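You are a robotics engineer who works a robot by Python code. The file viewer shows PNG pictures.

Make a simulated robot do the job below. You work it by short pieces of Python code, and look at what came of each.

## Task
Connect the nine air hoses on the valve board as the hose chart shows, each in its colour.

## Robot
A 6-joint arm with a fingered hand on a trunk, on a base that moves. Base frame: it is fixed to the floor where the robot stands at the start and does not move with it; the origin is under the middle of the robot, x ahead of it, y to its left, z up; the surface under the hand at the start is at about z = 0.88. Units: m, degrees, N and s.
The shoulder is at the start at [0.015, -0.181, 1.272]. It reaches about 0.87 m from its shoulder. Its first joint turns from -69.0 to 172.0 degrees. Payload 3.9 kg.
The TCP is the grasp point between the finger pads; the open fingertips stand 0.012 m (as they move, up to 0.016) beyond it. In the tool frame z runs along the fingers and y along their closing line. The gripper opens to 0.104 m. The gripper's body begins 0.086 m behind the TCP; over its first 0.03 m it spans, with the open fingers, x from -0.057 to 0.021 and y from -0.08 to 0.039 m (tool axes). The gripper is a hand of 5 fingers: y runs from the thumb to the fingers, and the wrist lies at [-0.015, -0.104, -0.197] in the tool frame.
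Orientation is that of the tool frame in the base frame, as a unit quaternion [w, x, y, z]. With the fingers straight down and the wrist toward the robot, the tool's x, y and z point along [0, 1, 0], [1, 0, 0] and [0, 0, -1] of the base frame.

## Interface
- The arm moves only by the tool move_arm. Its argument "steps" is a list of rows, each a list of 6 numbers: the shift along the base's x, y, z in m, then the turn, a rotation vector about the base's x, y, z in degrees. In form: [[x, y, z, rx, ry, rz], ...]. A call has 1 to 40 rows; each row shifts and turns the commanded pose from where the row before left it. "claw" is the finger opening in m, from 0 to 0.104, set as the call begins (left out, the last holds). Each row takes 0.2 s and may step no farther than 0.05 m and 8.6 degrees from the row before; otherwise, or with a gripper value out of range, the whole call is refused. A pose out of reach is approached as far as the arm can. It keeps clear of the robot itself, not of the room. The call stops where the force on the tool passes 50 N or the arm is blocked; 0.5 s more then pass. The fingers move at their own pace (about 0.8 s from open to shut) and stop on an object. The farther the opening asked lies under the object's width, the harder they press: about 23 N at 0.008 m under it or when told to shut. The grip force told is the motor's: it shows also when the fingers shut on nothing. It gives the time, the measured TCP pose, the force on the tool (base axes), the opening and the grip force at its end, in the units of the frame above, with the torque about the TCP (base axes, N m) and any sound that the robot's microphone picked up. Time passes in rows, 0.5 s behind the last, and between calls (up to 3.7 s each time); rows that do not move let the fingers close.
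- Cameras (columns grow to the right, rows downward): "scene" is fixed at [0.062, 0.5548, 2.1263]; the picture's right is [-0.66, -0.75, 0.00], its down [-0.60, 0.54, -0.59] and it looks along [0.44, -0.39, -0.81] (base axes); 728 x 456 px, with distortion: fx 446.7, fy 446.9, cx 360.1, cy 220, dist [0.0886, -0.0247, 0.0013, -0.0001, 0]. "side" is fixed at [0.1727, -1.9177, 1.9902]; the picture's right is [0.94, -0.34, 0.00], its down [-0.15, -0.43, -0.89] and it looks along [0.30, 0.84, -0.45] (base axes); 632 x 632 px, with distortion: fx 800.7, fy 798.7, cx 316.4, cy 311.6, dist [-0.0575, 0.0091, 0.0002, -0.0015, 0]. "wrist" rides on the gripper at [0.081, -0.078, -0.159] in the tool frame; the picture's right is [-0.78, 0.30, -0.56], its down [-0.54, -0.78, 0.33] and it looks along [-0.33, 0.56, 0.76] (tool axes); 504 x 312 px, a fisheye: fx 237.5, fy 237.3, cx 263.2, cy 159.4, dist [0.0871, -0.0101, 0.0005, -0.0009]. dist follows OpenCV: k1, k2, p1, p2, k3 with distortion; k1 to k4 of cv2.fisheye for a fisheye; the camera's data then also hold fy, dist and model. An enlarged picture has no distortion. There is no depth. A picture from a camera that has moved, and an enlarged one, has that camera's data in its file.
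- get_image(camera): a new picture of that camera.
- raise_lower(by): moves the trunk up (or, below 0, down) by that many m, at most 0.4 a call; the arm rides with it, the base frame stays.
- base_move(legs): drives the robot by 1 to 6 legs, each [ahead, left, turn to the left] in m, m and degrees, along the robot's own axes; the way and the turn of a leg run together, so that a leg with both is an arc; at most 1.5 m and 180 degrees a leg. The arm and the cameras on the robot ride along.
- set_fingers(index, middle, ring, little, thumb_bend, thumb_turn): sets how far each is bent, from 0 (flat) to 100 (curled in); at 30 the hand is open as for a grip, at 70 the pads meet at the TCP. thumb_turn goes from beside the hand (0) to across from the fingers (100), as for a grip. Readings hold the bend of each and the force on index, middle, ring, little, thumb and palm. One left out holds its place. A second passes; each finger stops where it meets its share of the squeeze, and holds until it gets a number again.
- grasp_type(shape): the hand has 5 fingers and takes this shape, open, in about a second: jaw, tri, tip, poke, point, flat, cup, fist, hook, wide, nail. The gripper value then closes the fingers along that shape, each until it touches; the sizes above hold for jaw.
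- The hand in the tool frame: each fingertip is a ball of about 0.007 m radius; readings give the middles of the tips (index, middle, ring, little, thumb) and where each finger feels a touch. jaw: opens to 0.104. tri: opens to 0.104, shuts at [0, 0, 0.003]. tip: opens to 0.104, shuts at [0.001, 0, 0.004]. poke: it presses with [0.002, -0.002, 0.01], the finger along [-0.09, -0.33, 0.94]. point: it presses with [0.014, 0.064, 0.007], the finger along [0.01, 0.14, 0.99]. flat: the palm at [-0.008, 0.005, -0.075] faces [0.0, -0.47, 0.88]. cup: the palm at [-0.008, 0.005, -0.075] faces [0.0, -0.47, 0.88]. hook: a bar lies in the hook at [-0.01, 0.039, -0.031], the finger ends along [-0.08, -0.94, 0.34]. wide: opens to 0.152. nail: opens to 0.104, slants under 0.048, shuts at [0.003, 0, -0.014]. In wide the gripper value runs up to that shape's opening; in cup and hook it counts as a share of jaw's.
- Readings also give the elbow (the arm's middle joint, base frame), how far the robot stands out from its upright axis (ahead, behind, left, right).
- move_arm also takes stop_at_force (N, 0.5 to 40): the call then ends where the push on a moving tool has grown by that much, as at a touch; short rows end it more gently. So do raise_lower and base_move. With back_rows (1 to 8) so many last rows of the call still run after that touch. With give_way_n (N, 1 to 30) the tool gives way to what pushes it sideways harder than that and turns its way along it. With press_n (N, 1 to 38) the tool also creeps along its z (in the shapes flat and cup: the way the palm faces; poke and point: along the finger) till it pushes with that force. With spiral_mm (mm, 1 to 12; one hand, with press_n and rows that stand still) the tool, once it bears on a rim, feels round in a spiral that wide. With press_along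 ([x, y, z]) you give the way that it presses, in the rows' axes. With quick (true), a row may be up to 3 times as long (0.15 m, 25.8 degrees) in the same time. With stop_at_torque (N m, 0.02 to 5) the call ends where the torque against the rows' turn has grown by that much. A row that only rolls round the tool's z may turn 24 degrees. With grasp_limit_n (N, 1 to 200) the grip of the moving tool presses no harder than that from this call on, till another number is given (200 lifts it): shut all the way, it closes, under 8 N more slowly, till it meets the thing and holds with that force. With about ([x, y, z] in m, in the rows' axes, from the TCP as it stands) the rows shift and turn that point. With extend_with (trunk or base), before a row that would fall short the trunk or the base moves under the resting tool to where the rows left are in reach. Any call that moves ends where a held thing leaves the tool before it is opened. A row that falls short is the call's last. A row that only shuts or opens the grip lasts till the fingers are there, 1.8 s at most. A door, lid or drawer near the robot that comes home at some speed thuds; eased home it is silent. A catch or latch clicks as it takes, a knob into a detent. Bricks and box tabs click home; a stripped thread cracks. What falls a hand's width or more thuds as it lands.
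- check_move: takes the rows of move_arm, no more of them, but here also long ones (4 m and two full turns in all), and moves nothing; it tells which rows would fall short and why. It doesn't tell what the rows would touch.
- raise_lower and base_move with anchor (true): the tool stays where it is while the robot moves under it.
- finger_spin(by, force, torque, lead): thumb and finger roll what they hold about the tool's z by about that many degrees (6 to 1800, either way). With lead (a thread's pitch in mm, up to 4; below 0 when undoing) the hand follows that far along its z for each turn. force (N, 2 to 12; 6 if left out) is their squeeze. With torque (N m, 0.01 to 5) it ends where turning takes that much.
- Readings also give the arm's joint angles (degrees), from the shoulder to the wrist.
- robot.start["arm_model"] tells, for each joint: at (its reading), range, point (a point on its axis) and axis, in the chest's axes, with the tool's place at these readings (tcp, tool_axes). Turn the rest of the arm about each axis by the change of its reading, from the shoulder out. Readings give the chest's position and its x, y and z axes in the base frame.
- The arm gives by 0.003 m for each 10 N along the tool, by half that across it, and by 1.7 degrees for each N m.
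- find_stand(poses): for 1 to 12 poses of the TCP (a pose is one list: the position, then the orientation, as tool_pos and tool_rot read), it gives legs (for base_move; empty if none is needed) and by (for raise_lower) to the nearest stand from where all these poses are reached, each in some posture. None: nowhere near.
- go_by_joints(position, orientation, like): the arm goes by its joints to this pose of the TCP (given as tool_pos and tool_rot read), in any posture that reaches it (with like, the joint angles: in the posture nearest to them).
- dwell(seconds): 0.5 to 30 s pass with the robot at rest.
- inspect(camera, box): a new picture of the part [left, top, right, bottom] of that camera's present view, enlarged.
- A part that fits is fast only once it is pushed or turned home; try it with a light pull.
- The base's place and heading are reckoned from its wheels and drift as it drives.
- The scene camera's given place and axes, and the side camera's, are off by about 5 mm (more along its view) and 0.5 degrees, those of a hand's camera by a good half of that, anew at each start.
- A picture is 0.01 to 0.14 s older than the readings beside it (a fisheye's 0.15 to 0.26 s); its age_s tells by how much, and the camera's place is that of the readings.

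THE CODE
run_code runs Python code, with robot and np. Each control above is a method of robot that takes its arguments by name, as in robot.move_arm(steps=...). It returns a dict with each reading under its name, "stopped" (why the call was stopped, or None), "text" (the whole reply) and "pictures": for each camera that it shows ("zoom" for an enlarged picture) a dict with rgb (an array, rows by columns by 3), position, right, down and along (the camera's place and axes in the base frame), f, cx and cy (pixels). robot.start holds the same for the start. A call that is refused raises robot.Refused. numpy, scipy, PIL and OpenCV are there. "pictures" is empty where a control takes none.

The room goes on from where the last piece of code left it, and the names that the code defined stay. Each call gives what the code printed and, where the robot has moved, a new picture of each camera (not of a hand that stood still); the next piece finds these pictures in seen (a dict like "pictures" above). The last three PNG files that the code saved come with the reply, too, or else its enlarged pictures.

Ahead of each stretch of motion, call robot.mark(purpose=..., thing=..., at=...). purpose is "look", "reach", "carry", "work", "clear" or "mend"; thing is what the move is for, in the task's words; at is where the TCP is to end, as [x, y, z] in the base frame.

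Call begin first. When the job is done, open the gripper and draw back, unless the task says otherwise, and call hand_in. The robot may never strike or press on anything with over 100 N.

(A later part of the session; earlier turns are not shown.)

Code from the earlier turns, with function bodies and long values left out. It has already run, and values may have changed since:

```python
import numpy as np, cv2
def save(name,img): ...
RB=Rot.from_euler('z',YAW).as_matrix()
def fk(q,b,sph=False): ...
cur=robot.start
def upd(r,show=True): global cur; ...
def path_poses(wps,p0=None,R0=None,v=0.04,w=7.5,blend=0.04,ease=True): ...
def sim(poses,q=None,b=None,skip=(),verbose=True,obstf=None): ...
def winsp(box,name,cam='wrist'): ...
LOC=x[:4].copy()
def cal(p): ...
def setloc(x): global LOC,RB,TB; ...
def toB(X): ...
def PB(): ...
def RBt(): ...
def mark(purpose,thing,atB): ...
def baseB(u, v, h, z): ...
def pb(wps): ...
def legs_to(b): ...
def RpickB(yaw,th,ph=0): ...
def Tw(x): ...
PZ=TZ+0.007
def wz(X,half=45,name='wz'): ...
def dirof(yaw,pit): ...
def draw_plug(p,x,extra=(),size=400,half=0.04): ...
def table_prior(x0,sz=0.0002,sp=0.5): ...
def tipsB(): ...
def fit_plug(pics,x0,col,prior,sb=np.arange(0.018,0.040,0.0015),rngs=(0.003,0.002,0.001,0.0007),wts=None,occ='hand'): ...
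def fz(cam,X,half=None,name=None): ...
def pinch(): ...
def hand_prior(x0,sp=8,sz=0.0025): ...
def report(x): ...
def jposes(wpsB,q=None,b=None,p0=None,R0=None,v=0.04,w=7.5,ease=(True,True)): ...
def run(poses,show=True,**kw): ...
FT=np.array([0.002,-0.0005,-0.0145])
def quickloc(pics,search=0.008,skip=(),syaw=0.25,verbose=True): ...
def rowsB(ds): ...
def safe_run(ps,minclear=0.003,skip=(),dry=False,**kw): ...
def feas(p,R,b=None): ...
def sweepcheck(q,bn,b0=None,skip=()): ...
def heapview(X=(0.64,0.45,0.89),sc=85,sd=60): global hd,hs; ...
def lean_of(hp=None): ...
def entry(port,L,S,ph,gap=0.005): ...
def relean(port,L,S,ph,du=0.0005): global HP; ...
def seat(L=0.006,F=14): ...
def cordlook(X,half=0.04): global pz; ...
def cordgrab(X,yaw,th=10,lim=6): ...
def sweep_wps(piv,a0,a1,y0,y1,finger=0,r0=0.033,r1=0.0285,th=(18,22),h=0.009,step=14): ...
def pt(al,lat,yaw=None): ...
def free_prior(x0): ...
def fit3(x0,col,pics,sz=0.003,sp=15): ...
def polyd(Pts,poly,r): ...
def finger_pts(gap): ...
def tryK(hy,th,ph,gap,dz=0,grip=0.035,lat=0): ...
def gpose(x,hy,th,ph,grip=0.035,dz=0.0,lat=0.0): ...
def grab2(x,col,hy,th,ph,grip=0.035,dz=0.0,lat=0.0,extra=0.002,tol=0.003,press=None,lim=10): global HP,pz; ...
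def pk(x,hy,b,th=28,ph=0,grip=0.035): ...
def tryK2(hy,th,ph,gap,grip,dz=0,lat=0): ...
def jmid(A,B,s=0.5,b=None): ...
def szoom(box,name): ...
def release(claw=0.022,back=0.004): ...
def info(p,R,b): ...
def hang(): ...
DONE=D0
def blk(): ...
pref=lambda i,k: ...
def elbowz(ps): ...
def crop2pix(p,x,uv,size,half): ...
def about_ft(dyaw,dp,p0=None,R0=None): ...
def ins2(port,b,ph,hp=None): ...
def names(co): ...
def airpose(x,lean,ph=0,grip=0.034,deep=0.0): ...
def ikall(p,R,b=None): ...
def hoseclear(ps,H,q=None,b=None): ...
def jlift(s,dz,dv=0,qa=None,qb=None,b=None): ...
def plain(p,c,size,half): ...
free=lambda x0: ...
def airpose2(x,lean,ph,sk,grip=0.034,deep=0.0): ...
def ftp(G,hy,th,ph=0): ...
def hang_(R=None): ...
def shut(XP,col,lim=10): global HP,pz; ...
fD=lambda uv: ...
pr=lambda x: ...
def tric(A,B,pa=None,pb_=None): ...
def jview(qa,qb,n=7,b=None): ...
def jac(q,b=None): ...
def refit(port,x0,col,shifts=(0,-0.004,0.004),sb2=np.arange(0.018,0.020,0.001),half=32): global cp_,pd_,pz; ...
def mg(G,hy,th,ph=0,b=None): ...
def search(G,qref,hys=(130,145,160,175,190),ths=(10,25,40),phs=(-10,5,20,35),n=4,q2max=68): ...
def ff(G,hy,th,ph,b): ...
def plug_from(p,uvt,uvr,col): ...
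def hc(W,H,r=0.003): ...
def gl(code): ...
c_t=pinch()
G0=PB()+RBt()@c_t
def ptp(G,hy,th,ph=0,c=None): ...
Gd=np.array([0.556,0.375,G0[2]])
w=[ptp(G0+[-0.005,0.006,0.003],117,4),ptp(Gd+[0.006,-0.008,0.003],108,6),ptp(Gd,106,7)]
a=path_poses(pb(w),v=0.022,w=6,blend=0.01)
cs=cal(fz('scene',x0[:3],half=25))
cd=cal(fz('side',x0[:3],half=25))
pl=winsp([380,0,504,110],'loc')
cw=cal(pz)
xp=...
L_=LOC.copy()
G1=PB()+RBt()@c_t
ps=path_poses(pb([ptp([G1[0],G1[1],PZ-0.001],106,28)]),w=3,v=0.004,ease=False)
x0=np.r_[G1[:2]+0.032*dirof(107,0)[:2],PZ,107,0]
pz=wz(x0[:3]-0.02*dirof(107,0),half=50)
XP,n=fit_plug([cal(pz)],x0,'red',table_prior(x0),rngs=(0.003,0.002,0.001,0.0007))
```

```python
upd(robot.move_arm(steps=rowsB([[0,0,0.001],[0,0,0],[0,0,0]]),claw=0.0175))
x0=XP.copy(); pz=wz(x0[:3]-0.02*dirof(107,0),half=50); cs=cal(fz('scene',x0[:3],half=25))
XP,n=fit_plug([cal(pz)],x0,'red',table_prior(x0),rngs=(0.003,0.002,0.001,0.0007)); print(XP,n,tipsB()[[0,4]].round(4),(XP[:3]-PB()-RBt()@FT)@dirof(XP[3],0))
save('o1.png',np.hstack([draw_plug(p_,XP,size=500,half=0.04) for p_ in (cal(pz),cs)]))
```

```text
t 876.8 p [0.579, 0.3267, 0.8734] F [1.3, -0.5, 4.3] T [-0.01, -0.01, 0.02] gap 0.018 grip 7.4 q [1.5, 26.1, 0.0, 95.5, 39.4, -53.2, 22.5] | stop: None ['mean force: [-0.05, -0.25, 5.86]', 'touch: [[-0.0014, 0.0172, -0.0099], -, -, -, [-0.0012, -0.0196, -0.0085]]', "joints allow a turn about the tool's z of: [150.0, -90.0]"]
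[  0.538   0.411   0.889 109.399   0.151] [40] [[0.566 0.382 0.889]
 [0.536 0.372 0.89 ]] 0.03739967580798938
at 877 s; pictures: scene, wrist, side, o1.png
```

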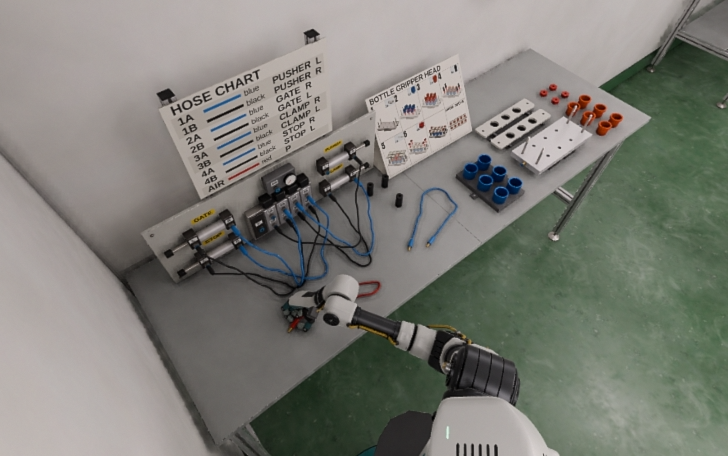

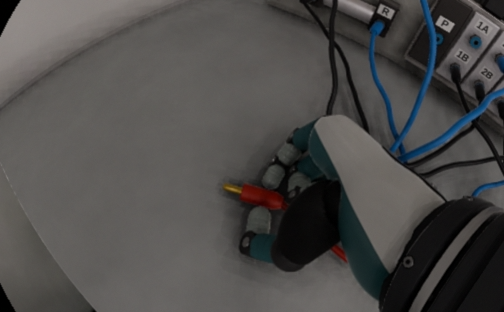

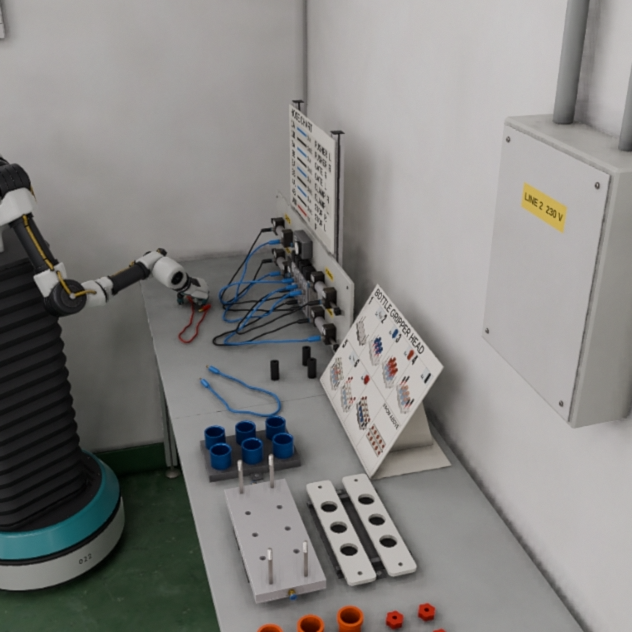

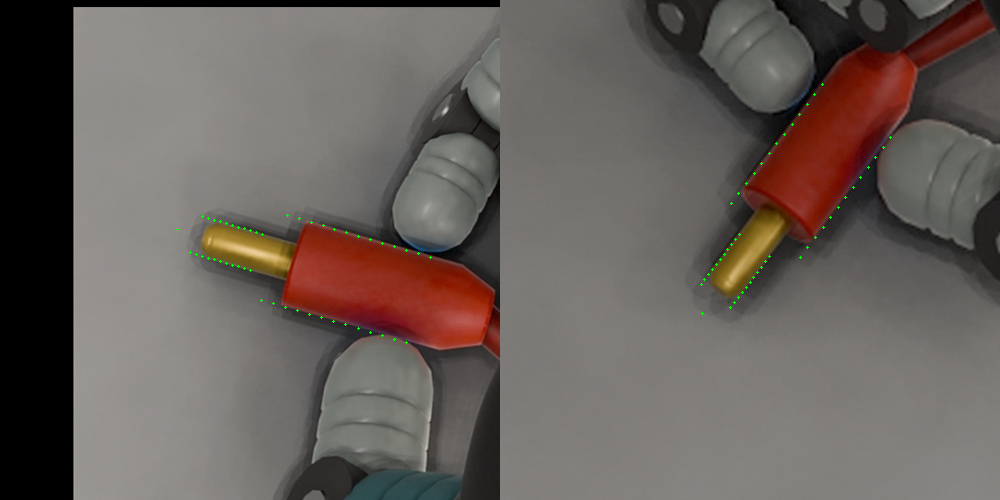

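```python
XP[:3]-=0.0042*dirof(XP[3],0)
shut(XP,'red'); print([l for l in cur['text'].split('\n') if 'touch' in l],PB())
```

```text
t 878.1 p [0.5787, 0.3263, 0.8733] F [0.5, 0.0, 3.8] T [-0.03, 0.0, -0.01] gap 0.0086 grip 9.8 q [1.4, 26.2, 0.0, 95.6, 39.4, -53.2, 22.6] | stop: None ['mean force: [-0.01, -0.91, 3.98]', 'touch: [[0.0048, 0.0071, -0.0132], -, -, -, [0.0033, -0.0073, -0.0148]]', "joints allow a turn about the tool's z of: [150.0, -90.0]"]
  closed [array([0.559, 0.382, 0.888]), None, None, None, array([0.546, 0.376, 0.889])] [10.0, 0.0, 0.0, 0.0, 8.9, 0.0] [0.889 0.89 ]
in hand: tip [ 0.032 -0.005  0.001] lean 27.6 skew -3.8 grip@31.8 mm, axis beyond contacts 0.1 mm, lateral -2.5
['touch: [[0.0048, 0.0071, -0.0132], -, -, -, [0.0033, -0.0073, -0.0148]]'] [0.552 0.381 0.875]
at 878 s; pictures: scene, wrist, side, o1.png
```

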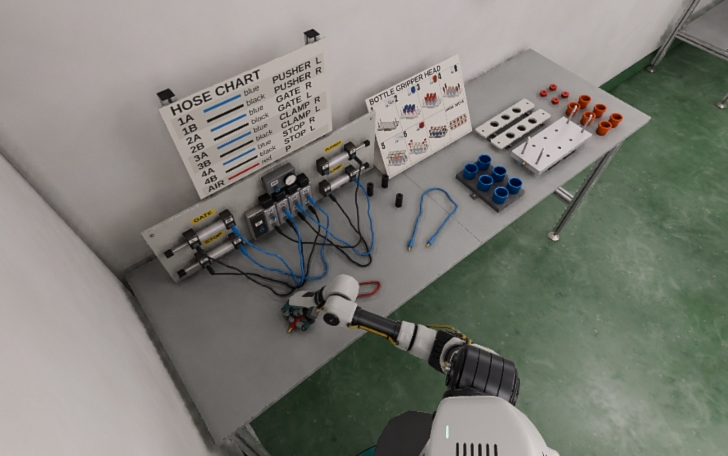

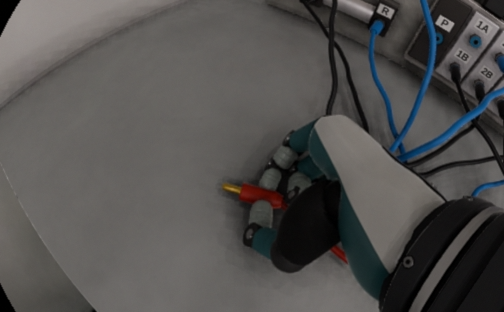

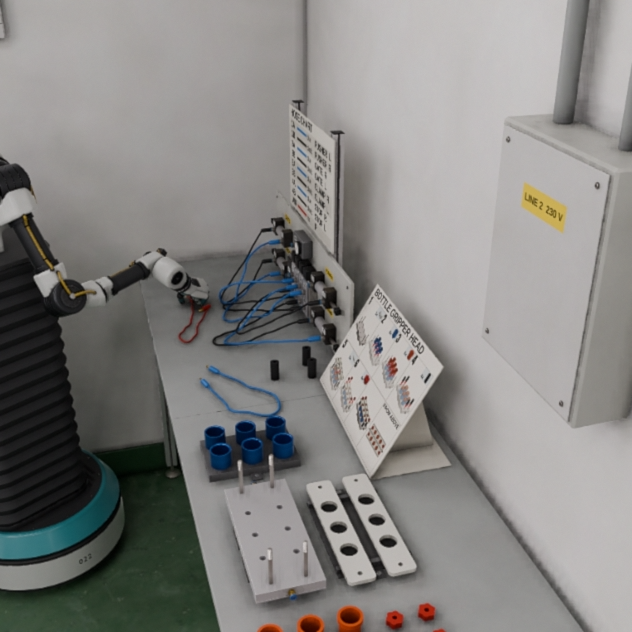

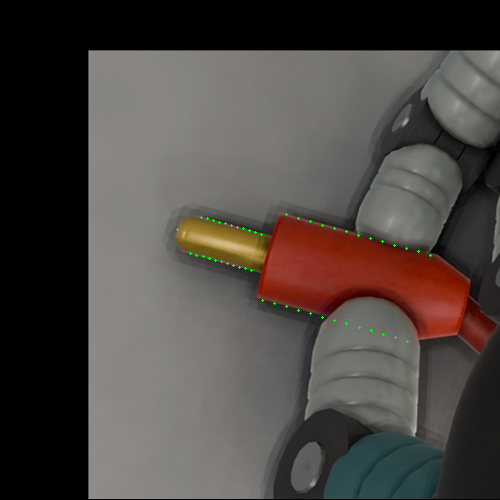

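```python
heapview([0.54,0.26,0.9],52,50)
```

```text
at 878 s; pictures: a.png, b.png
```

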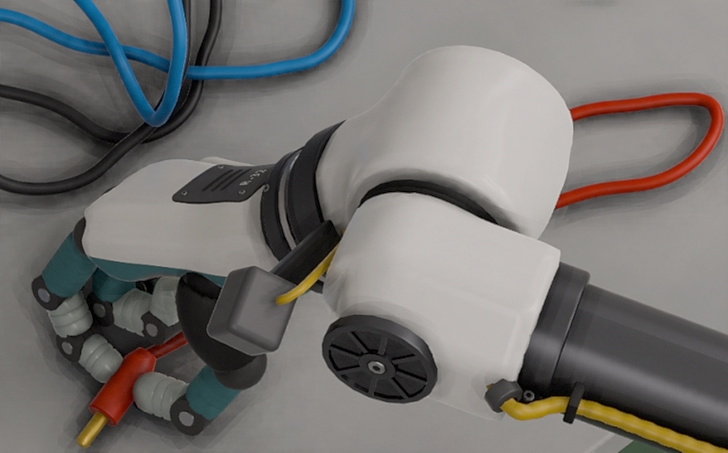

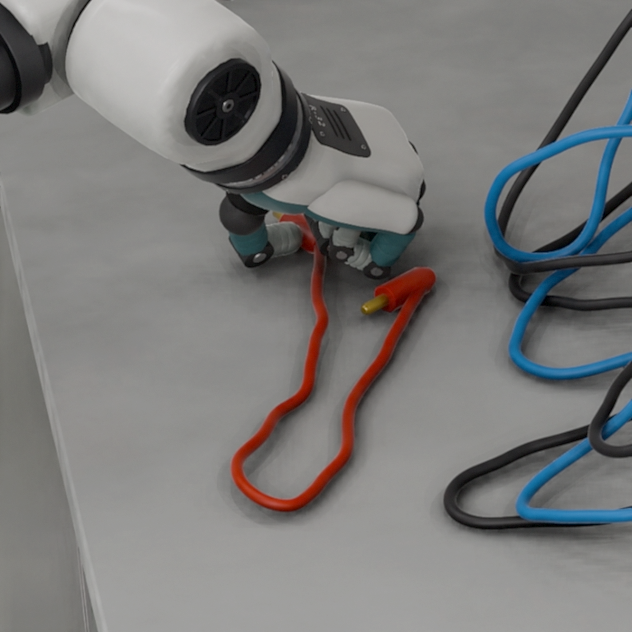

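```python
for G in [(0.51,0.22,1.15),(0.52,0.25,1.30),(0.52,0.30,1.44),(0.51,0.45,1.44),(0.54,0.30,1.2),(0.58,0.25,1.1)]:
    print(G)
    for th in (30,50,70,90): print('  th',th,[mg(G,hy,th) for hy in (-10,15,40,65,90,115,140)])
```

```text
(0.51, 0.22, 1.15)
  th 30 ['   --   ', '   --   ', '   --   ', '   --   ', '   --   ', '   --   ', '   --   ']
  th 50 ['  2/  31', '  7/ 121', '   --   ', '   --   ', '   --   ', '   --   ', '   --   ']
  th 70 [' 20/  16', ' 10/  98', '   --   ', '   --   ', '   --   ', '   --   ', ' 15/ 272']
  th 90 ['  7/  22', '   --   ', '   --   ', '   --   ', '   --   ', '   --   ', ' 11/ 240']
(0.52, 0.25, 1.3)
  th 30 ['   --   ', '   --   ', '   --   ', '   --   ', '   --   ', '   --   ', '   --   ']
  th 50 ['   --   ', '   --   ', '   --   ', '   --   ', '   --   ', '   --   ', '   --   ']
  th 70 [' 13/  21', '  4/  78', '   --   ', '   --   ', '   --   ', '   --   ', ' 12/ 300']
  th 90 [' 22/   1', '  6/  88', '   --   ', '   --   ', '   --   ', '   --   ', '   --   ']
(0.52, 0.3, 1.44)
  th 30 ['   --   ', '   --   ', '   --   ', '   --   ', '   --   ', '  5/ 276', '   --   ']
  th 50 ['   --   ', '   --   ', '   --   ', '   --   ', '   --   ', '   --   ', '  5/ 273']
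  th 70 [' 13/ 103', '  6/ 110', '   --   ', '   --   ', '   --   ', '   --   ', ' 17/ 275']
  th 90 [' 18/  53', ' 11/  54', '   --   ', '   --   ', '   --   ', '   --   ', ' 13/ 280']
(0.51, 0.45, 1.44)
  th 30 ['   --   ', '   --   ', '   --   ', '   --   ', '   --   ', '   --   ', '   --   ']
  th 50 ['   --   ', '  0/ 137', '   --   ', '   --   ', '   --   ', ' 11/ 215', '  5/ 224']
  th 70 ['   --   ', '   --   ', '  1/  98', '   --   ', ' 10/ 204', ' 26/ 234', ' 22/ 220']
  th 90 ['   --   ', '   --   ', '   --   ', '  3/  60', '  7/ 225', ' 23/ 259', ' 39/ 216']
(0.54, 0.3, 1.2)
  th 30 ['   --   ', '   --   ', '   --   ', '   --   ', '   --   ', '   --   ', ' 40/ 293']
  th 50 ['  6/  -3', ' 12/   0', '  4/ 137', '   --   ', '   --   ', '   --   ', ' 35/ 265']
  th 70 [' 20/ -52', ' 16/ -13', '  6/ 142', '   --   ', '   --   ', '   --   ', ' 28/ 244']
  th 90 [' 17/ -48', ' 23/   7', '   --   ', '   --   ', '   --   ', '   --   ', ' 19/ 226']
(0.58, 0.25, 1.1)
  th 30 ['   --   ', '  6/  67', ' 20/ 154', '   --   ', '   --   ', '   --   ', ' 38/ 248']
  th 50 [' 13/  19', ' 25/  66', ' 19/ 181', '   --   ', '   --   ', '   --   ', ' 22/ 223']
  th 70 [' 23/   8', ' 27/  64', '  1/ 185', '   --   ', '   --   ', ' 16/ 258', '  8/ 210']
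  th 90 ['   --   ', '   --   ', ' 17/ 173', ' 29/ 265', '  7/ 272', ' 10/ 224', '   --   ']
at 878 s; pictures: none, as the robot has not moved
```

```python
w=[ftp((0.548,0.372,0.93),110,30),ftp((0.535,0.31,1.09),138,42),ftp((0.53,0.29,1.27),150,56),ftp((0.52,0.34,1.44),145,72)]
for x in w: print(ikall(*x))
ps=jposes(w,v=0.036); safe_run(ps+ps[-1:],skip=('table',),dry=True)
for G,hy,th in [((0.51,0.45,1.44),135,72),((0.51,0.44,1.38),135,70),((0.53,0.34,1.27),142,60),((0.55,0.29,1.16),142,45)]: print(ikall(*ftp(G,hy,th)))
```

```text
[([0, 35, 0, 102, 49, -54, 24], 42, 117)]
[([8, 67, 0, 95, 112, -68, -3], 47, 244)]
[([39, 64, 0, 81, 125, -102, 10], 13, 253)]
[([61, 58, 0, 81, 127, -101, 43], 14, 257)]
  sim 20 rows ok True margin 14 maxstep 11 q [  61.   58.    0.   81.  127. -101.   43.] {}
    (0.55,0.37,0.92) (0.54,0.33,0.98) (0.53,0.32,1.08) (0.52,0.30,1.18) (0.52,0.30,1.29) (0.52,0.33,1.38) (0.51,0.35,1.43)
NOT RUN True {} every row is in reach
[([57, 48, 0, 100, 109, -86, 57], 29, 222)]
[([46, 53, 0, 103, 113, -80, 49], 35, 222)]
[([33, 65, 0, 90, 125, -87, 18], 28, 249)]
[([21, 67, 0, 88, 116, -83, -2], 32, 250)]
at 878 s; pictures: scene, wrist, side
```

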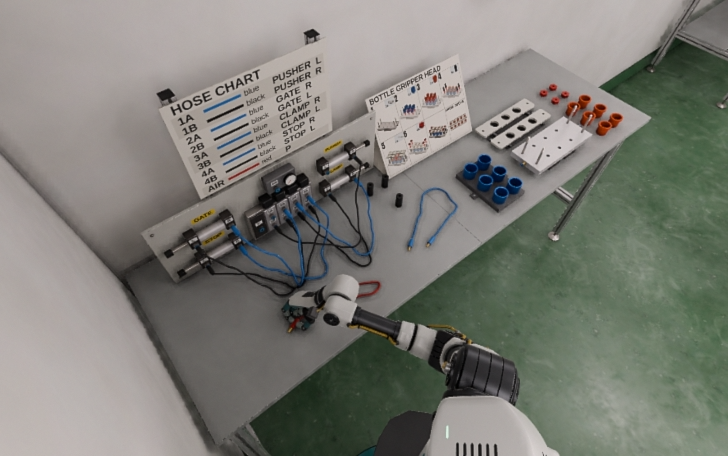

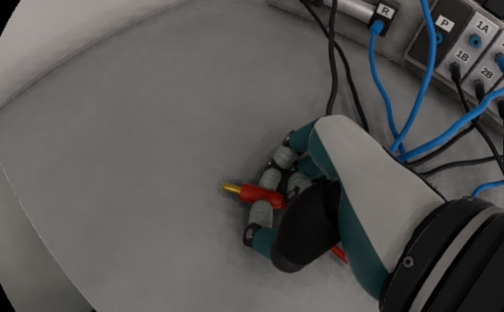

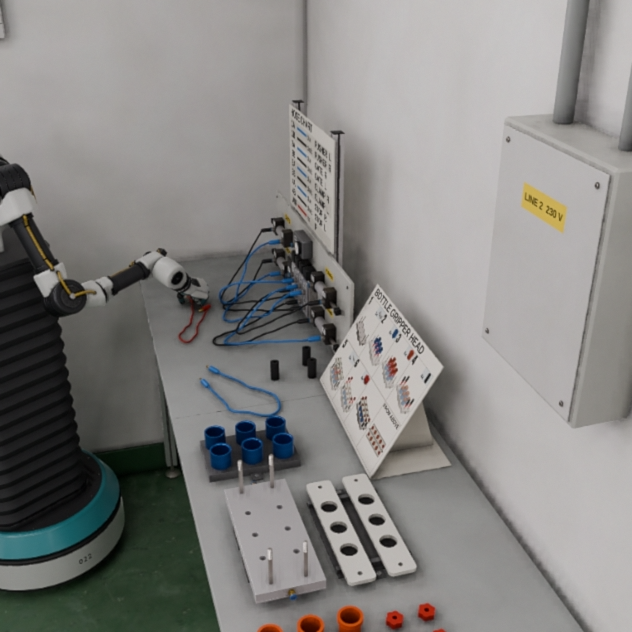

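```python
ps=jposes(w[:3],v=0.036); mark('carry','red hose end to port P',w[2][0]); safe_run(ps,skip=('table',))
print([l for l in cur['text'].split('\n') if 'touch' in l],cur['finger forces'])
heapview([0.55,0.28,1.03],70,85)
```

```text
sim 14 rows ok True margin 14 maxstep 10 q [  39.   64.    0.   81.  125. -101.   10.] {}
    (0.55,0.37,0.92) (0.54,0.33,0.98) (0.53,0.32,1.08) (0.53,0.31,1.18) (0.52,0.30,1.26)
t 881.9 p [0.5431, 0.2457, 1.2541] F [-0.3, 0.2, -0.8] T [0.0, 0.0, 0.01] gap 0.0094 grip 4.3 q [37.6, 63.1, 0.0, 82.7, 123.4, -100.7, 10.8] | stop: None ['touch: [[0.003, 0.0053, -0.0137], -, -, -, [0.0023, -0.0075, -0.0167]]', "joints allow a turn about the tool's z of: [40.0, -30.0]"]
['touch: [[0.003, 0.0053, -0.0137], -, -, -, [0.0023, -0.0075, -0.0167]]'] [4.4, 0.0, 0.0, 0.0, 4.5, 0.0]
at 882 s; pictures: scene, wrist, side, a.png, b.png
```

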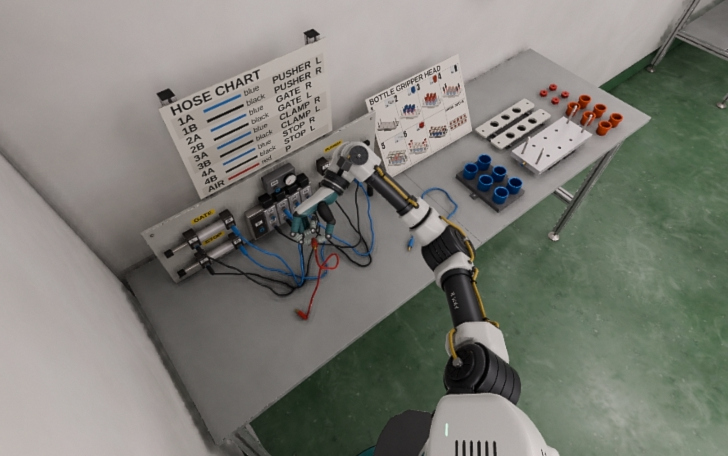

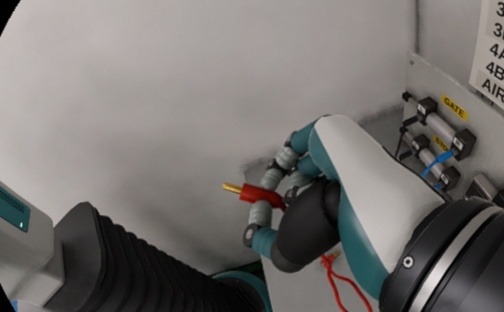

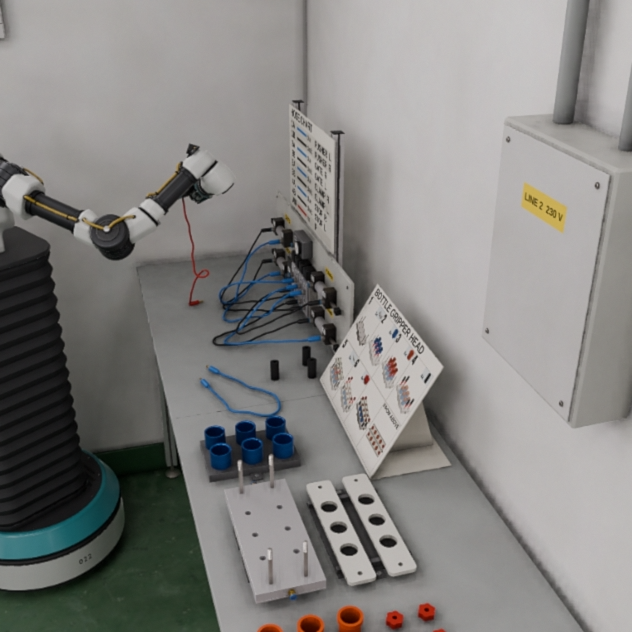

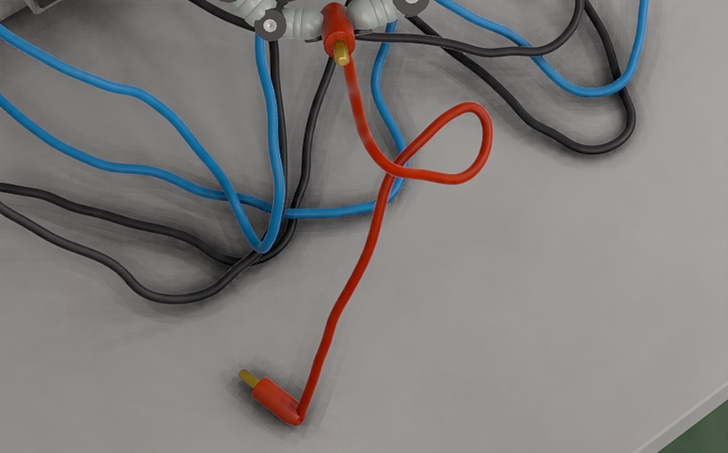

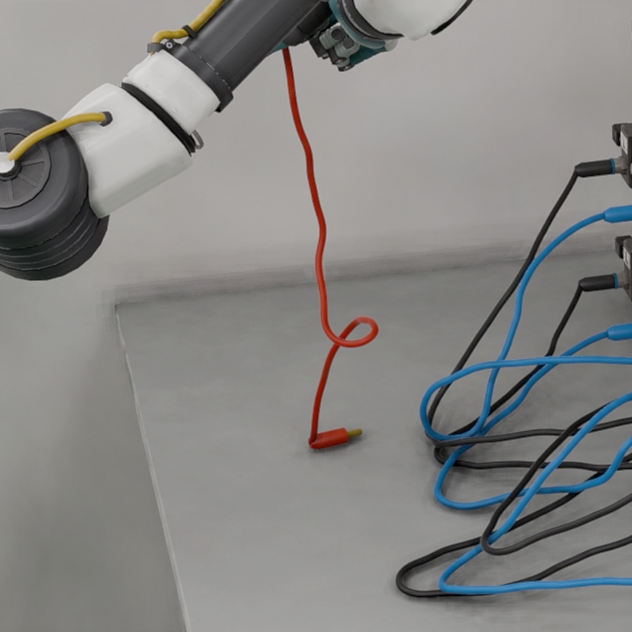

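```python
w=[ftp((0.52,0.35,1.36),146,64),ftp((0.51,0.45,1.39),136,68)]
ps=jposes(w,v=0.026); mark('carry','red hose end to port P',w[-1][0]); safe_run(ps+ps[-1:]*2,skip=('table',))
print([l for l in cur['text'].split('\n') if 'touch' in l],cur['finger forces'])
heapview([0.52,0.44,1.08],80,100)
```

```text
sim 12 rows ok True margin 13 maxstep 6 q [ 50.  49.   0. 102. 109. -84.  51.] {}
    (0.52,0.32,1.31) (0.51,0.38,1.36) (0.50,0.45,1.38) (0.50,0.46,1.38)
t 885.0 p [0.5349, 0.4107, 1.3827] F [0.5, 0.5, -1.2] T [0.01, 0.0, -0.02] gap 0.0094 grip 4.8 q [50.0, 46.7, 0.0, 102.6, 106.8, -85.4, 52.0] | stop: None ['mean force: [0.07, 0.15, 0.0]', 'touch: [[0.0027, 0.0064, -0.014], -, -, -, [0.0031, -0.0068, -0.016]]', "joints allow a turn about the tool's z of: [30.0, -100.0]"]
['touch: [[0.0027, 0.0064, -0.014], -, -, -, [0.0031, -0.0068, -0.016]]'] [4.4, 0.0, 0.0, 0.0, 4.3, 0.0]
at 885 s; pictures: scene, wrist, side, a.png, b.png
```

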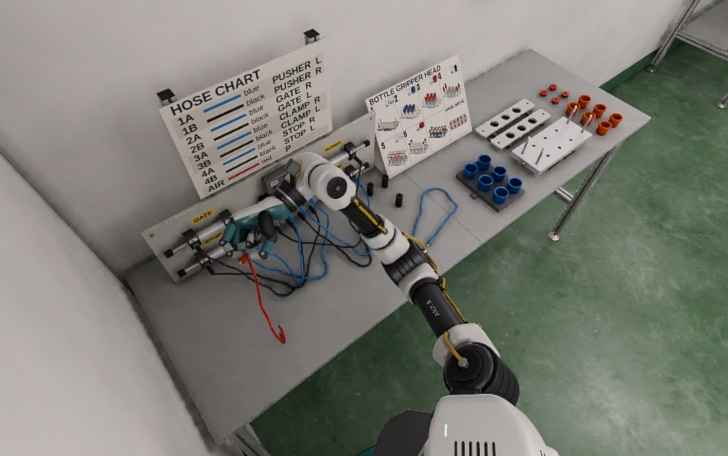

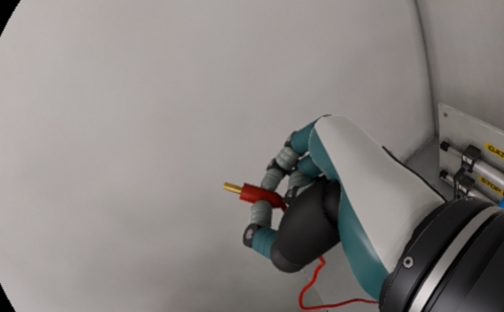

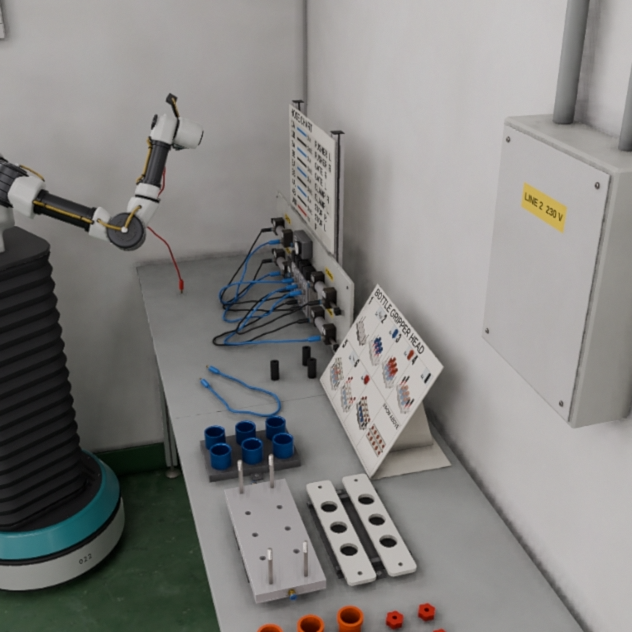

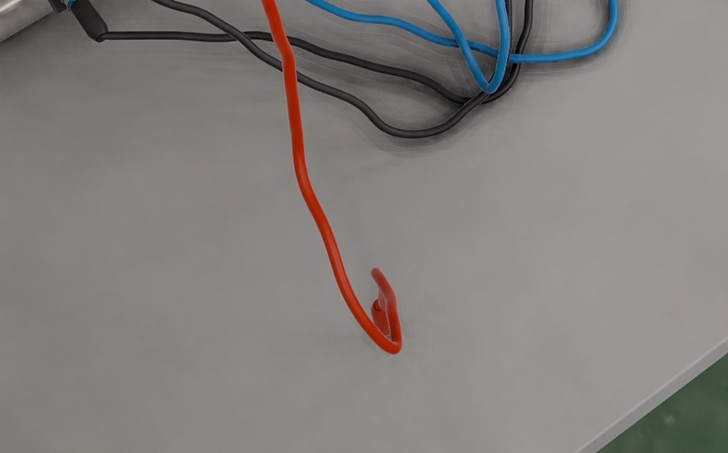

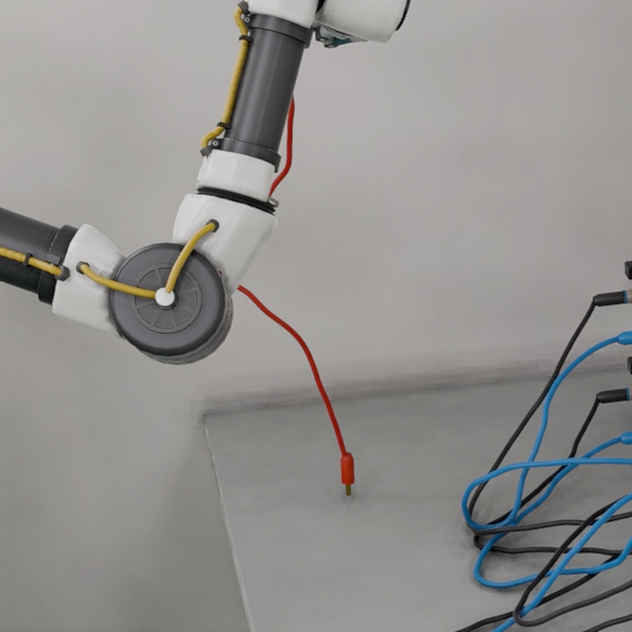

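```python
bS=baseB(0.085,0.31,33,1.346)
p1,R1=ftp((0.525,0.41,1.325),138,62); q1=feas(p1,R1); print(q1.round(0)); Rn,pn=fk(q1,bS); print(toB(pn)+RB.T@Rn@FT,hang_(RB.T@Rn),sweepcheck(q1,bS))
for G in [(0.66,0.30,1.27),(0.69,0.27,1.2),(0.70,0.27,1.12),(0.71,0.28,1.06)]:
    print(G)
    for th in (30,45,60): print('  th',th,[mg(G,hy,th,0,bS) for hy in (0,25,50,75,100,125,140)])
```

```text
[ 42.  55.   0.  98. 113. -85.  36.]
[0.636 0.336 1.325] [140.3  62.   -0. ] {}
(0.66, 0.3, 1.27)
  th 30 ['   --   ', '   --   ', '   --   ', '   --   ', ' 16/ 230', ' 28/ 236', ' 19/ 220']
  th 45 ['  4/  42', '  8/  26', '  2/  49', '  6/ 227', '   --   ', ' 33/ 264', ' 25/ 228']
  th 60 ['  9/   4', ' 14/ -18', '  7/  46', '   --   ', '   --   ', ' 38/ 276', ' 30/ 229']
(0.69, 0.27, 1.2)
  th 30 ['   --   ', '  1/  37', '  2/  65', ' 16/ 173', ' 21/ 282', ' 35/ 245', ' 26/ 220']
  th 45 ['  8/  15', ' 13/   8', ' 14/  86', '   --   ', '   --   ', ' 42/ 257', ' 27/ 221']
  th 60 [' 18/ -24', ' 22/ -17', ' 12/ 112', '   --   ', '   --   ', ' 43/ 254', ' 26/ 217']
(0.7, 0.27, 1.12)
  th 30 ['  2/  19', ' 11/   8', ' 16/  51', ' 21/ 144', ' 26/ 219', ' 39/ 216', ' 31/ 198']
  th 45 [' 15/ -17', ' 25/ -13', ' 21/  72', ' 20/ 200', ' 29/ 267', ' 47/ 223', ' 29/ 197']
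  th 60 [' 19/ -50', ' 28/ -16', ' 21/  86', ' 25/ 213', ' 33/ 282', ' 50/ 218', ' 25/ 192']
(0.71, 0.28, 1.06)
  th 30 ['  9/   4', ' 20/  -9', ' 27/  34', ' 29/ 106', ' 33/ 167', ' 45/ 179', ' 33/ 170']
  th 45 [' 20/ -31', ' 26/ -23', ' 29/  49', ' 28/ 138', ' 36/ 195', ' 48/ 187', ' 29/ 172']
  th 60 [' 20/ -56', ' 27/ -21', ' 31/  58', ' 32/ 147', ' 41/ 207', ' 47/ 185', ' 23/ 171']
at 885 s; pictures: none, as the robot has not moved
```

```python
ps=jposes([(p1,R1)],v=0.024); mark('carry','red hose end to port P',[0.636,0.336,1.32])
if safe_run(ps):
    upd(robot.base_move(legs=legs_to(bS)))
print(PB()+RBt()@FT,hang_(),cur['finger forces'])
heapview([0.56,0.40,1.03],80,95)
```

```text
sim 5 rows ok True margin 30 maxstep 4 q [ 42.  55.   0.  98. 113. -85.  36.] {}
    (0.51,0.45,1.36) (0.52,0.42,1.32)
t 886.8 p [0.5447, 0.3604, 1.3167] F [0.1, -0.5, -0.9] T [0.02, 0.0, 0.03] gap 0.0094 grip 4.3 q [40.9, 55.0, 0.0, 99.7, 112.9, -84.2, 37.0] | stop: None ['touch: [[0.0026, 0.0059, -0.0138], -, -, -, [0.0028, -0.0071, -0.0161]]', "joints allow a turn about the tool's z of: [40.0, -80.0]"]
t 888.8 p [0.6472, 0.2778, 1.3154] F [1.0, 0.3, -0.6] T [0.0, 0.03, -0.03] gap 0.0094 grip 4.8 q [41.1, 54.9, 0.0, 99.5, 112.7, -84.5, 37.0] | stop: None ['touch: [[0.003, 0.0065, -0.0132], -, -, -, [0.0028, -0.0064, -0.0165]]']
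[0.633 0.331 1.325] [140.2  62.2  -0.3] [4.1, 0.0, 0.1, 0.0, 4.2, 0.0]
at 889 s; pictures: scene, wrist, side, a.png, b.png
```

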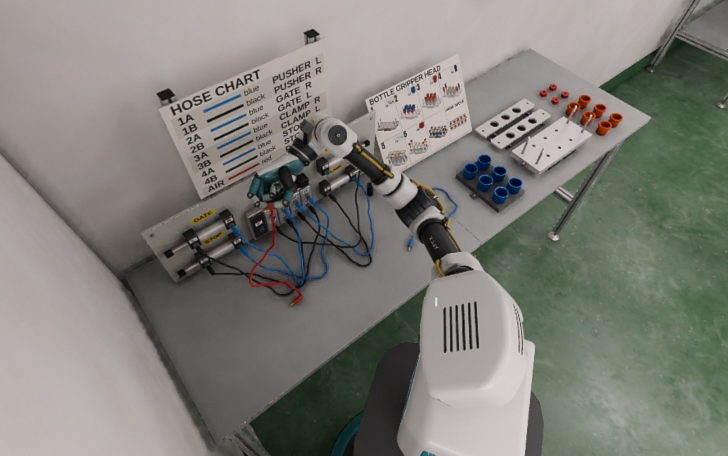

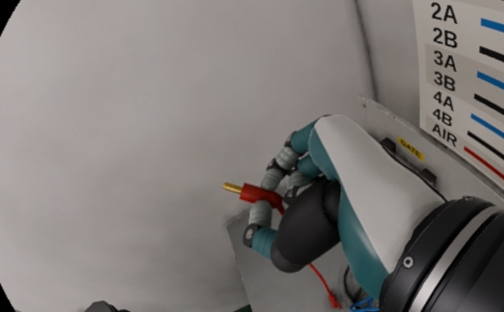

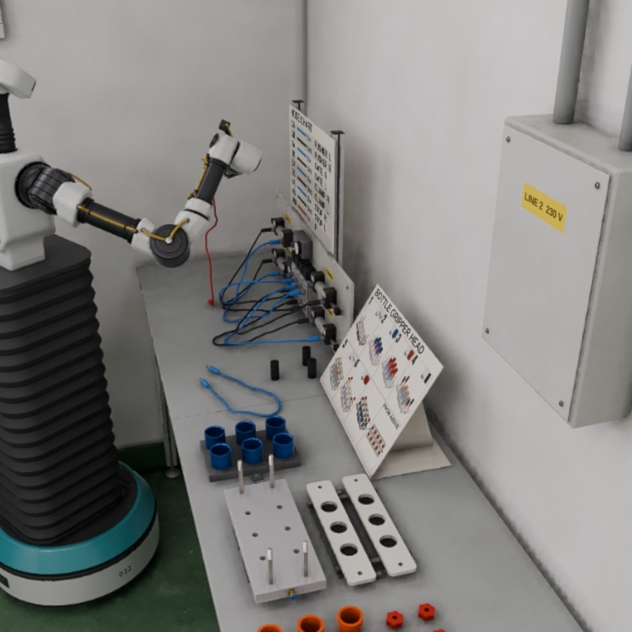

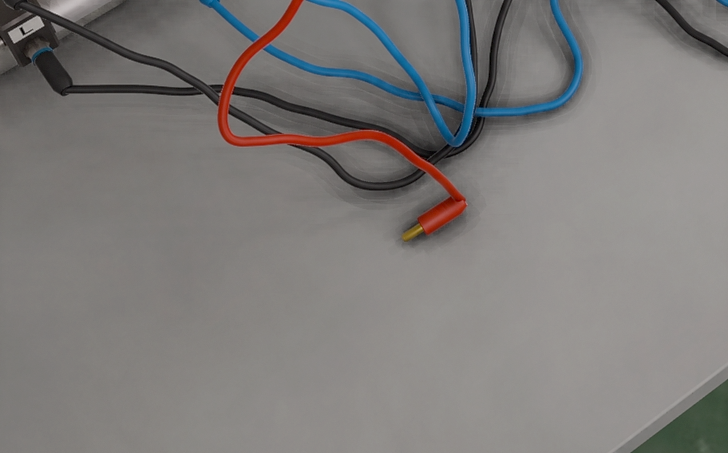

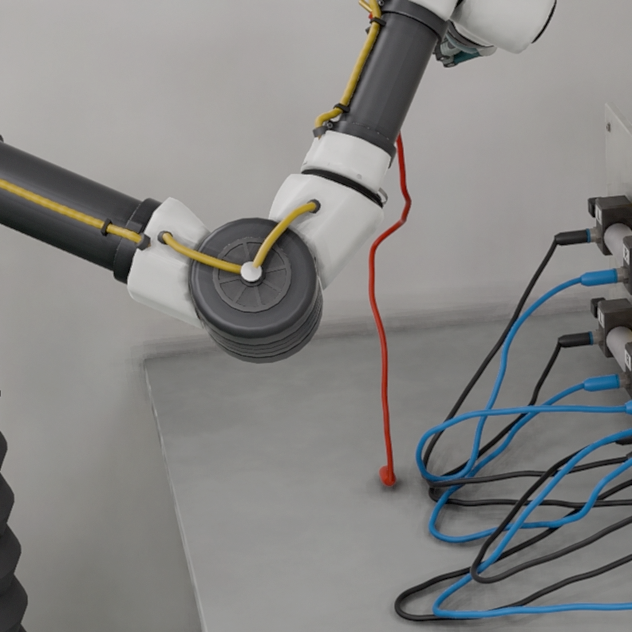

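```python
for G in [(0.56,0.40,1.34),(0.52,0.43,1.33),(0.52,0.43,1.20),(0.53,0.30,1.17),(0.57,0.20,1.08),(0.66,0.22,1.05)]:
    print(G)
    for th,ph in ((35,0),(50,0),(65,0),(50,-15),(50,15)): print('  th',th,ph,[mg(G,hy,th,ph) for hy in (120,140,155,170,185)])
```

```text
(0.56, 0.4, 1.34)
  th 35 0 ['  0/ 159', '  6/ 178', '  2/ 179', '   --   ', '   --   ']
  th 50 0 [' 10/ 204', ' 23/ 197', ' 13/ 185', '  0/ 179', '   --   ']
  th 65 0 [' 10/ 256', ' 26/ 211', ' 22/ 187', '  6/ 176', '   --   ']
  th 50 -15 ['  4/ 240', ' 18/ 224', ' 31/ 198', ' 15/ 182', '  0/ 177']
  th 50 15 [' 11/ 186', '  4/ 182', '   --   ', '   --   ', '   --   ']
(0.52, 0.43, 1.33)
  th 35 0 ['   --   ', '  0/ 144', '  0/ 152', '   --   ', '   --   ']
  th 50 0 ['  3/ 147', ' 15/ 167', ' 14/ 161', '  3/ 156', '   --   ']
  th 65 0 ['  2/ 194', ' 17/ 186', ' 26/ 166', ' 10/ 153', '   --   ']
  th 50 -15 ['   --   ', ' 10/ 189', ' 22/ 175', ' 19/ 160', '  5/ 153']
  th 50 15 ['  4/ 148', '  3/ 156', '   --   ', '   --   ', '   --   ']
(0.52, 0.43, 1.2)
  th 35 0 ['  1/  28', ' 10/  94', ' 10/ 104', '  2/ 102', '   --   ']
  th 50 0 ['  2/ 108', ' 14/ 138', ' 21/ 126', '  7/ 112', '   --   ']
  th 65 0 ['  4/ 154', ' 18/ 159', ' 29/ 134', ' 11/ 114', '   --   ']
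  th 50 -15 ['   --   ', ' 11/ 163', ' 22/ 148', ' 22/ 125', '  5/ 110']
  th 50 15 ['  7/ 103', ' 13/ 114', '  3/ 107', '   --   ', '   --   ']
(0.53, 0.3, 1.17)
  th 35 0 ['   --   ', '   --   ', '   --   ', ' 26/ 239', '  7/ 192']
  th 50 0 ['   --   ', '   --   ', ' 28/ 286', ' 22/ 218', '  1/ 176']
  th 65 0 ['   --   ', '   --   ', ' 25/ 257', ' 17/ 201', '   --   ']
  th 50 -15 ['   --   ', '   --   ', '   --   ', ' 30/ 236', ' 10/ 188']
  th 50 15 ['   --   ', '   --   ', ' 28/ 240', '  6/ 191', '   --   ']
(0.57, 0.2, 1.08)
  th 35 0 ['   --   ', '   --   ', '   --   ', ' 34/ 268', ' 10/ 220']
  th 50 0 ['   --   ', '   --   ', ' 26/ 280', ' 16/ 227', '   --   ']
  th 65 0 ['   --   ', '  1/ 296', ' 26/ 240', '  4/ 202', '   --   ']
  th 50 -15 ['   --   ', '   --   ', ' 11/ 281', ' 19/ 230', '   --   ']
  th 50 15 ['   --   ', '   --   ', ' 30/ 258', '  7/ 213', '   --   ']
(0.66, 0.22, 1.05)
  th 35 0 [' 27/ 329', ' 49/ 239', ' 26/ 205', '  7/ 181', '   --   ']
  th 50 0 [' 30/ 279', ' 38/ 219', ' 15/ 190', '   --   ', '   --   ']
  th 65 0 [' 23/ 247', ' 27/ 200', '  4/ 182', '   --   ', '   --   ']
  th 50 -15 ['  3/ 282', ' 34/ 225', ' 19/ 195', '   --   ', '   --   ']
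  th 50 15 [' 48/ 252', ' 24/ 202', '  5/ 179', '   --   ', '   --   ']
at 889 s; pictures: none, as the robot has not moved
```

```python
w=[ftp((0.575,0.39,1.345),155,57,-8),ftp((0.52,0.445,1.335),170,54,-14)]
ps=jposes(w,v=0.026); mark('carry','red hose, far end onto the clear table',w[-1][0]); safe_run(ps+ps[-1:])
print(cur['finger forces'])
heapview([0.52,0.42,1.03],80,95)
```

```text
sim 9 rows ok True margin 18 maxstep 5 q [ 48.  30.   0. 107. 111. -97.  28.] {}
    (0.58,0.38,1.33) (0.54,0.43,1.33) (0.51,0.45,1.33)
t 891.4 p [0.542, 0.3979, 1.3253] F [0.1, -0.6, 0.2] T [0.0, 0.01, 0.0] gap 0.0095 grip 4.7 q [48.7, 27.2, 0.0, 105.9, 107.6, -99.1, 28.3] | stop: None ['touch: [[0.0025, 0.0058, -0.0145], -, -, -, [0.0029, -0.0064, -0.0151]]', "joints allow a turn about the tool's z of: [30.0, -60.0]"]
[4.0, 0.0, 0.0, 0.0, 4.3, 0.0]
at 892 s; pictures: scene, wrist, side, a.png, b.png
```

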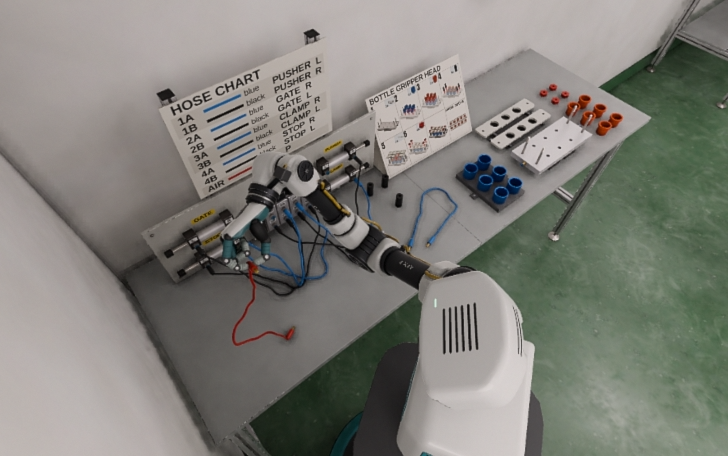

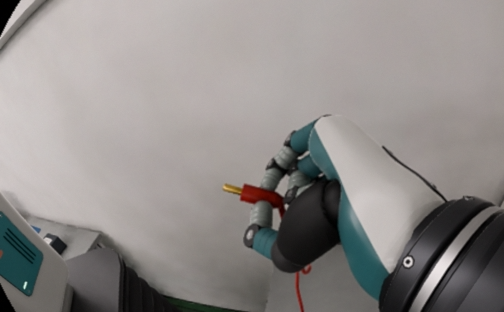

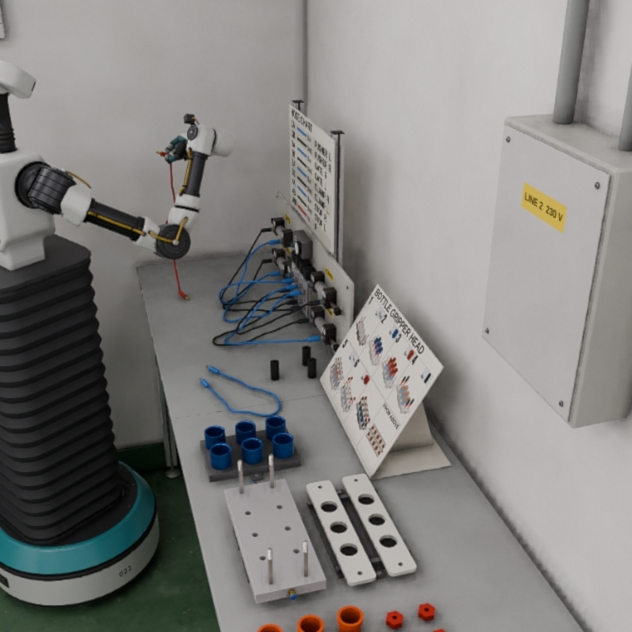

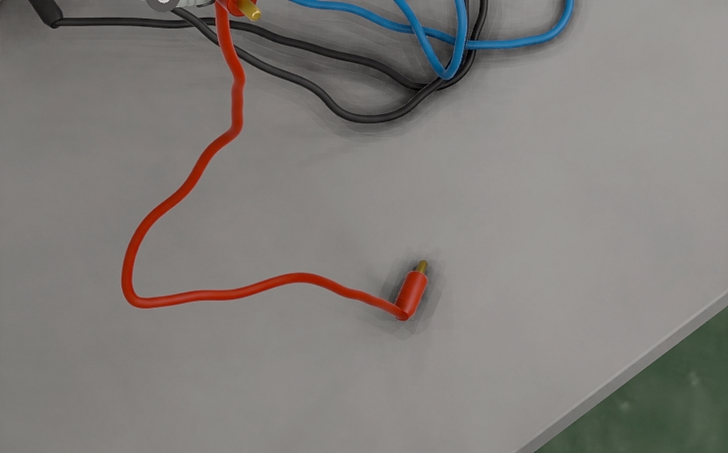

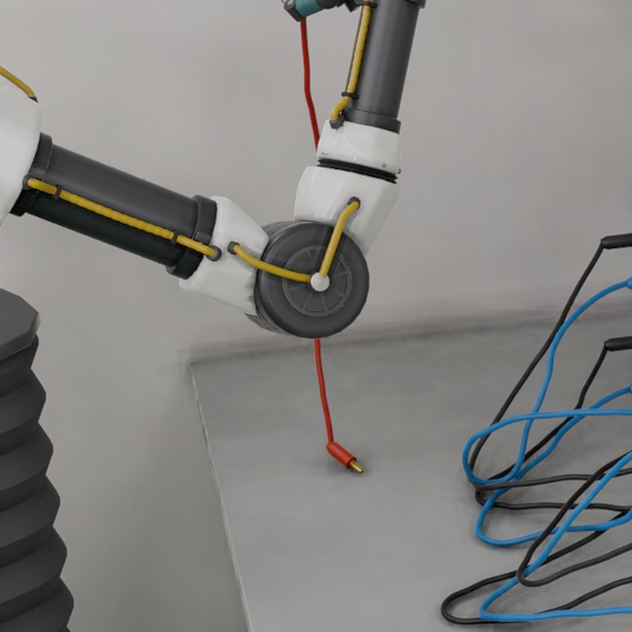

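```python
for G in [(0.51,0.48,1.395),(0.60,0.46,1.33),(0.69,0.40,1.27),(0.67,0.25,1.21),(0.63,0.17,1.11)]:
    print(G)
    for th,ph in ((45,0),(58,0),(70,0),(58,-15),(45,15)): print('  th',th,ph,[mg(G,hy,th,ph) for hy in (110,125,140,155,170)])
```

```text
(0.51, 0.48, 1.395)
  th 45 0 ['   --   ', '   --   ', '   --   ', '   --   ', '   --   ']
  th 58 0 ['   --   ', '  8/ 124', ' 13/ 144', ' 10/ 153', '  2/ 161']
  th 70 0 ['  1/  75', '  9/ 123', ' 20/ 142', ' 20/ 147', '  9/ 153']
  th 58 -15 ['  0/  64', '  6/ 106', ' 15/ 137', ' 25/ 147', ' 15/ 152']
  th 45 15 ['   --   ', '   --   ', '   --   ', '   --   ', '   --   ']
(0.6, 0.46, 1.33)
  th 45 0 ['  1/ 101', '  8/ 129', '  8/ 147', '  2/ 159', '   --   ']
  th 58 0 [' 15/ 108', ' 24/ 138', ' 20/ 150', ' 10/ 159', '   --   ']
  th 70 0 [' 14/ 116', ' 24/ 145', ' 31/ 151', ' 17/ 156', '  2/ 168']
  th 58 -15 [' 11/  93', ' 20/ 136', ' 32/ 150', ' 24/ 154', '  9/ 163']
  th 45 15 ['   --   ', '   --   ', '   --   ', '   --   ', '   --   ']
(0.69, 0.4, 1.27)
  th 45 0 [' 25/ 147', ' 22/ 162', ' 14/ 171', '  3/ 182', '   --   ']
  th 58 0 [' 31/ 165', ' 34/ 172', ' 20/ 174', '  5/ 186', '   --   ']
  th 70 0 [' 31/ 177', ' 44/ 177', ' 25/ 174', '  7/ 187', '   --   ']
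  th 58 -15 [' 27/ 169', ' 39/ 178', ' 34/ 175', ' 16/ 180', '   --   ']
  th 45 15 ['  9/ 152', '  6/ 164', '   --   ', '   --   ', '   --   ']
(0.67, 0.25, 1.21)
  th 45 0 ['   --   ', '   --   ', ' 34/ 253', ' 11/ 220', '   --   ']
  th 58 0 ['   --   ', '   --   ', ' 31/ 245', '  7/ 214', '   --   ']
  th 70 0 ['   --   ', ' 15/ 290', ' 29/ 236', '  4/ 210', '   --   ']
  th 58 -15 ['   --   ', '   --   ', ' 27/ 256', ' 15/ 219', '   --   ']
  th 45 15 ['   --   ', ' 33/ 258', ' 12/ 223', '   --   ', '   --   ']
(0.63, 0.17, 1.11)
  th 45 0 ['   --   ', '   --   ', '   --   ', ' 26/ 258', '  3/ 221']
  th 58 0 ['   --   ', '   --   ', ' 18/ 281', ' 14/ 234', '   --   ']
  th 70 0 ['   --   ', '   --   ', ' 19/ 254', '  5/ 218', '   --   ']
  th 58 -15 ['   --   ', '   --   ', '  6/ 279', ' 16/ 233', '   --   ']
  th 45 15 ['   --   ', '   --   ', ' 39/ 288', ' 13/ 237', '   --   ']
at 892 s; pictures: none, as the robot has not moved
```

```python
w=[ftp((0.51,0.485,1.40),158,62,-12),ftp((0.585,0.47,1.335),145,60,-8),ftp((0.68,0.39,1.255),136,57,0)]
ps=jposes(w,v=0.026); mark('carry','red hose, far end onto the clear table',w[-1][0]); safe_run(ps+ps[-1:])
print(cur['finger forces'])
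heapview([0.58,0.42,1.03],80,95)
```

```text
sim 15 rows ok True margin 18 maxstep 6 q [ 43.  41.   0.  93.  93. -88.  31.] {}
    (0.50,0.48,1.38) (0.55,0.49,1.36) (0.60,0.46,1.30) (0.65,0.42,1.26) (0.67,0.40,1.25)
t 895.7 p [0.7014, 0.334, 1.2438] F [-0.5, 0.4, -0.4] T [0.02, 0.01, 0.0] gap 0.0089 grip 4.6 q [43.4, 38.0, 0.0, 92.3, 89.8, -89.3, 31.2] | stop: None ['touch: [[0.0037, 0.0049, -0.0131], -, -, -, [0.0026, -0.008, -0.0151]]', "joints allow a turn about the tool's z of: [40.0, -70.0]"]
[3.8, 0.0, 0.1, 0.0, 3.8, 0.0]
at 896 s; pictures: scene, wrist, side, a.png, b.png
```

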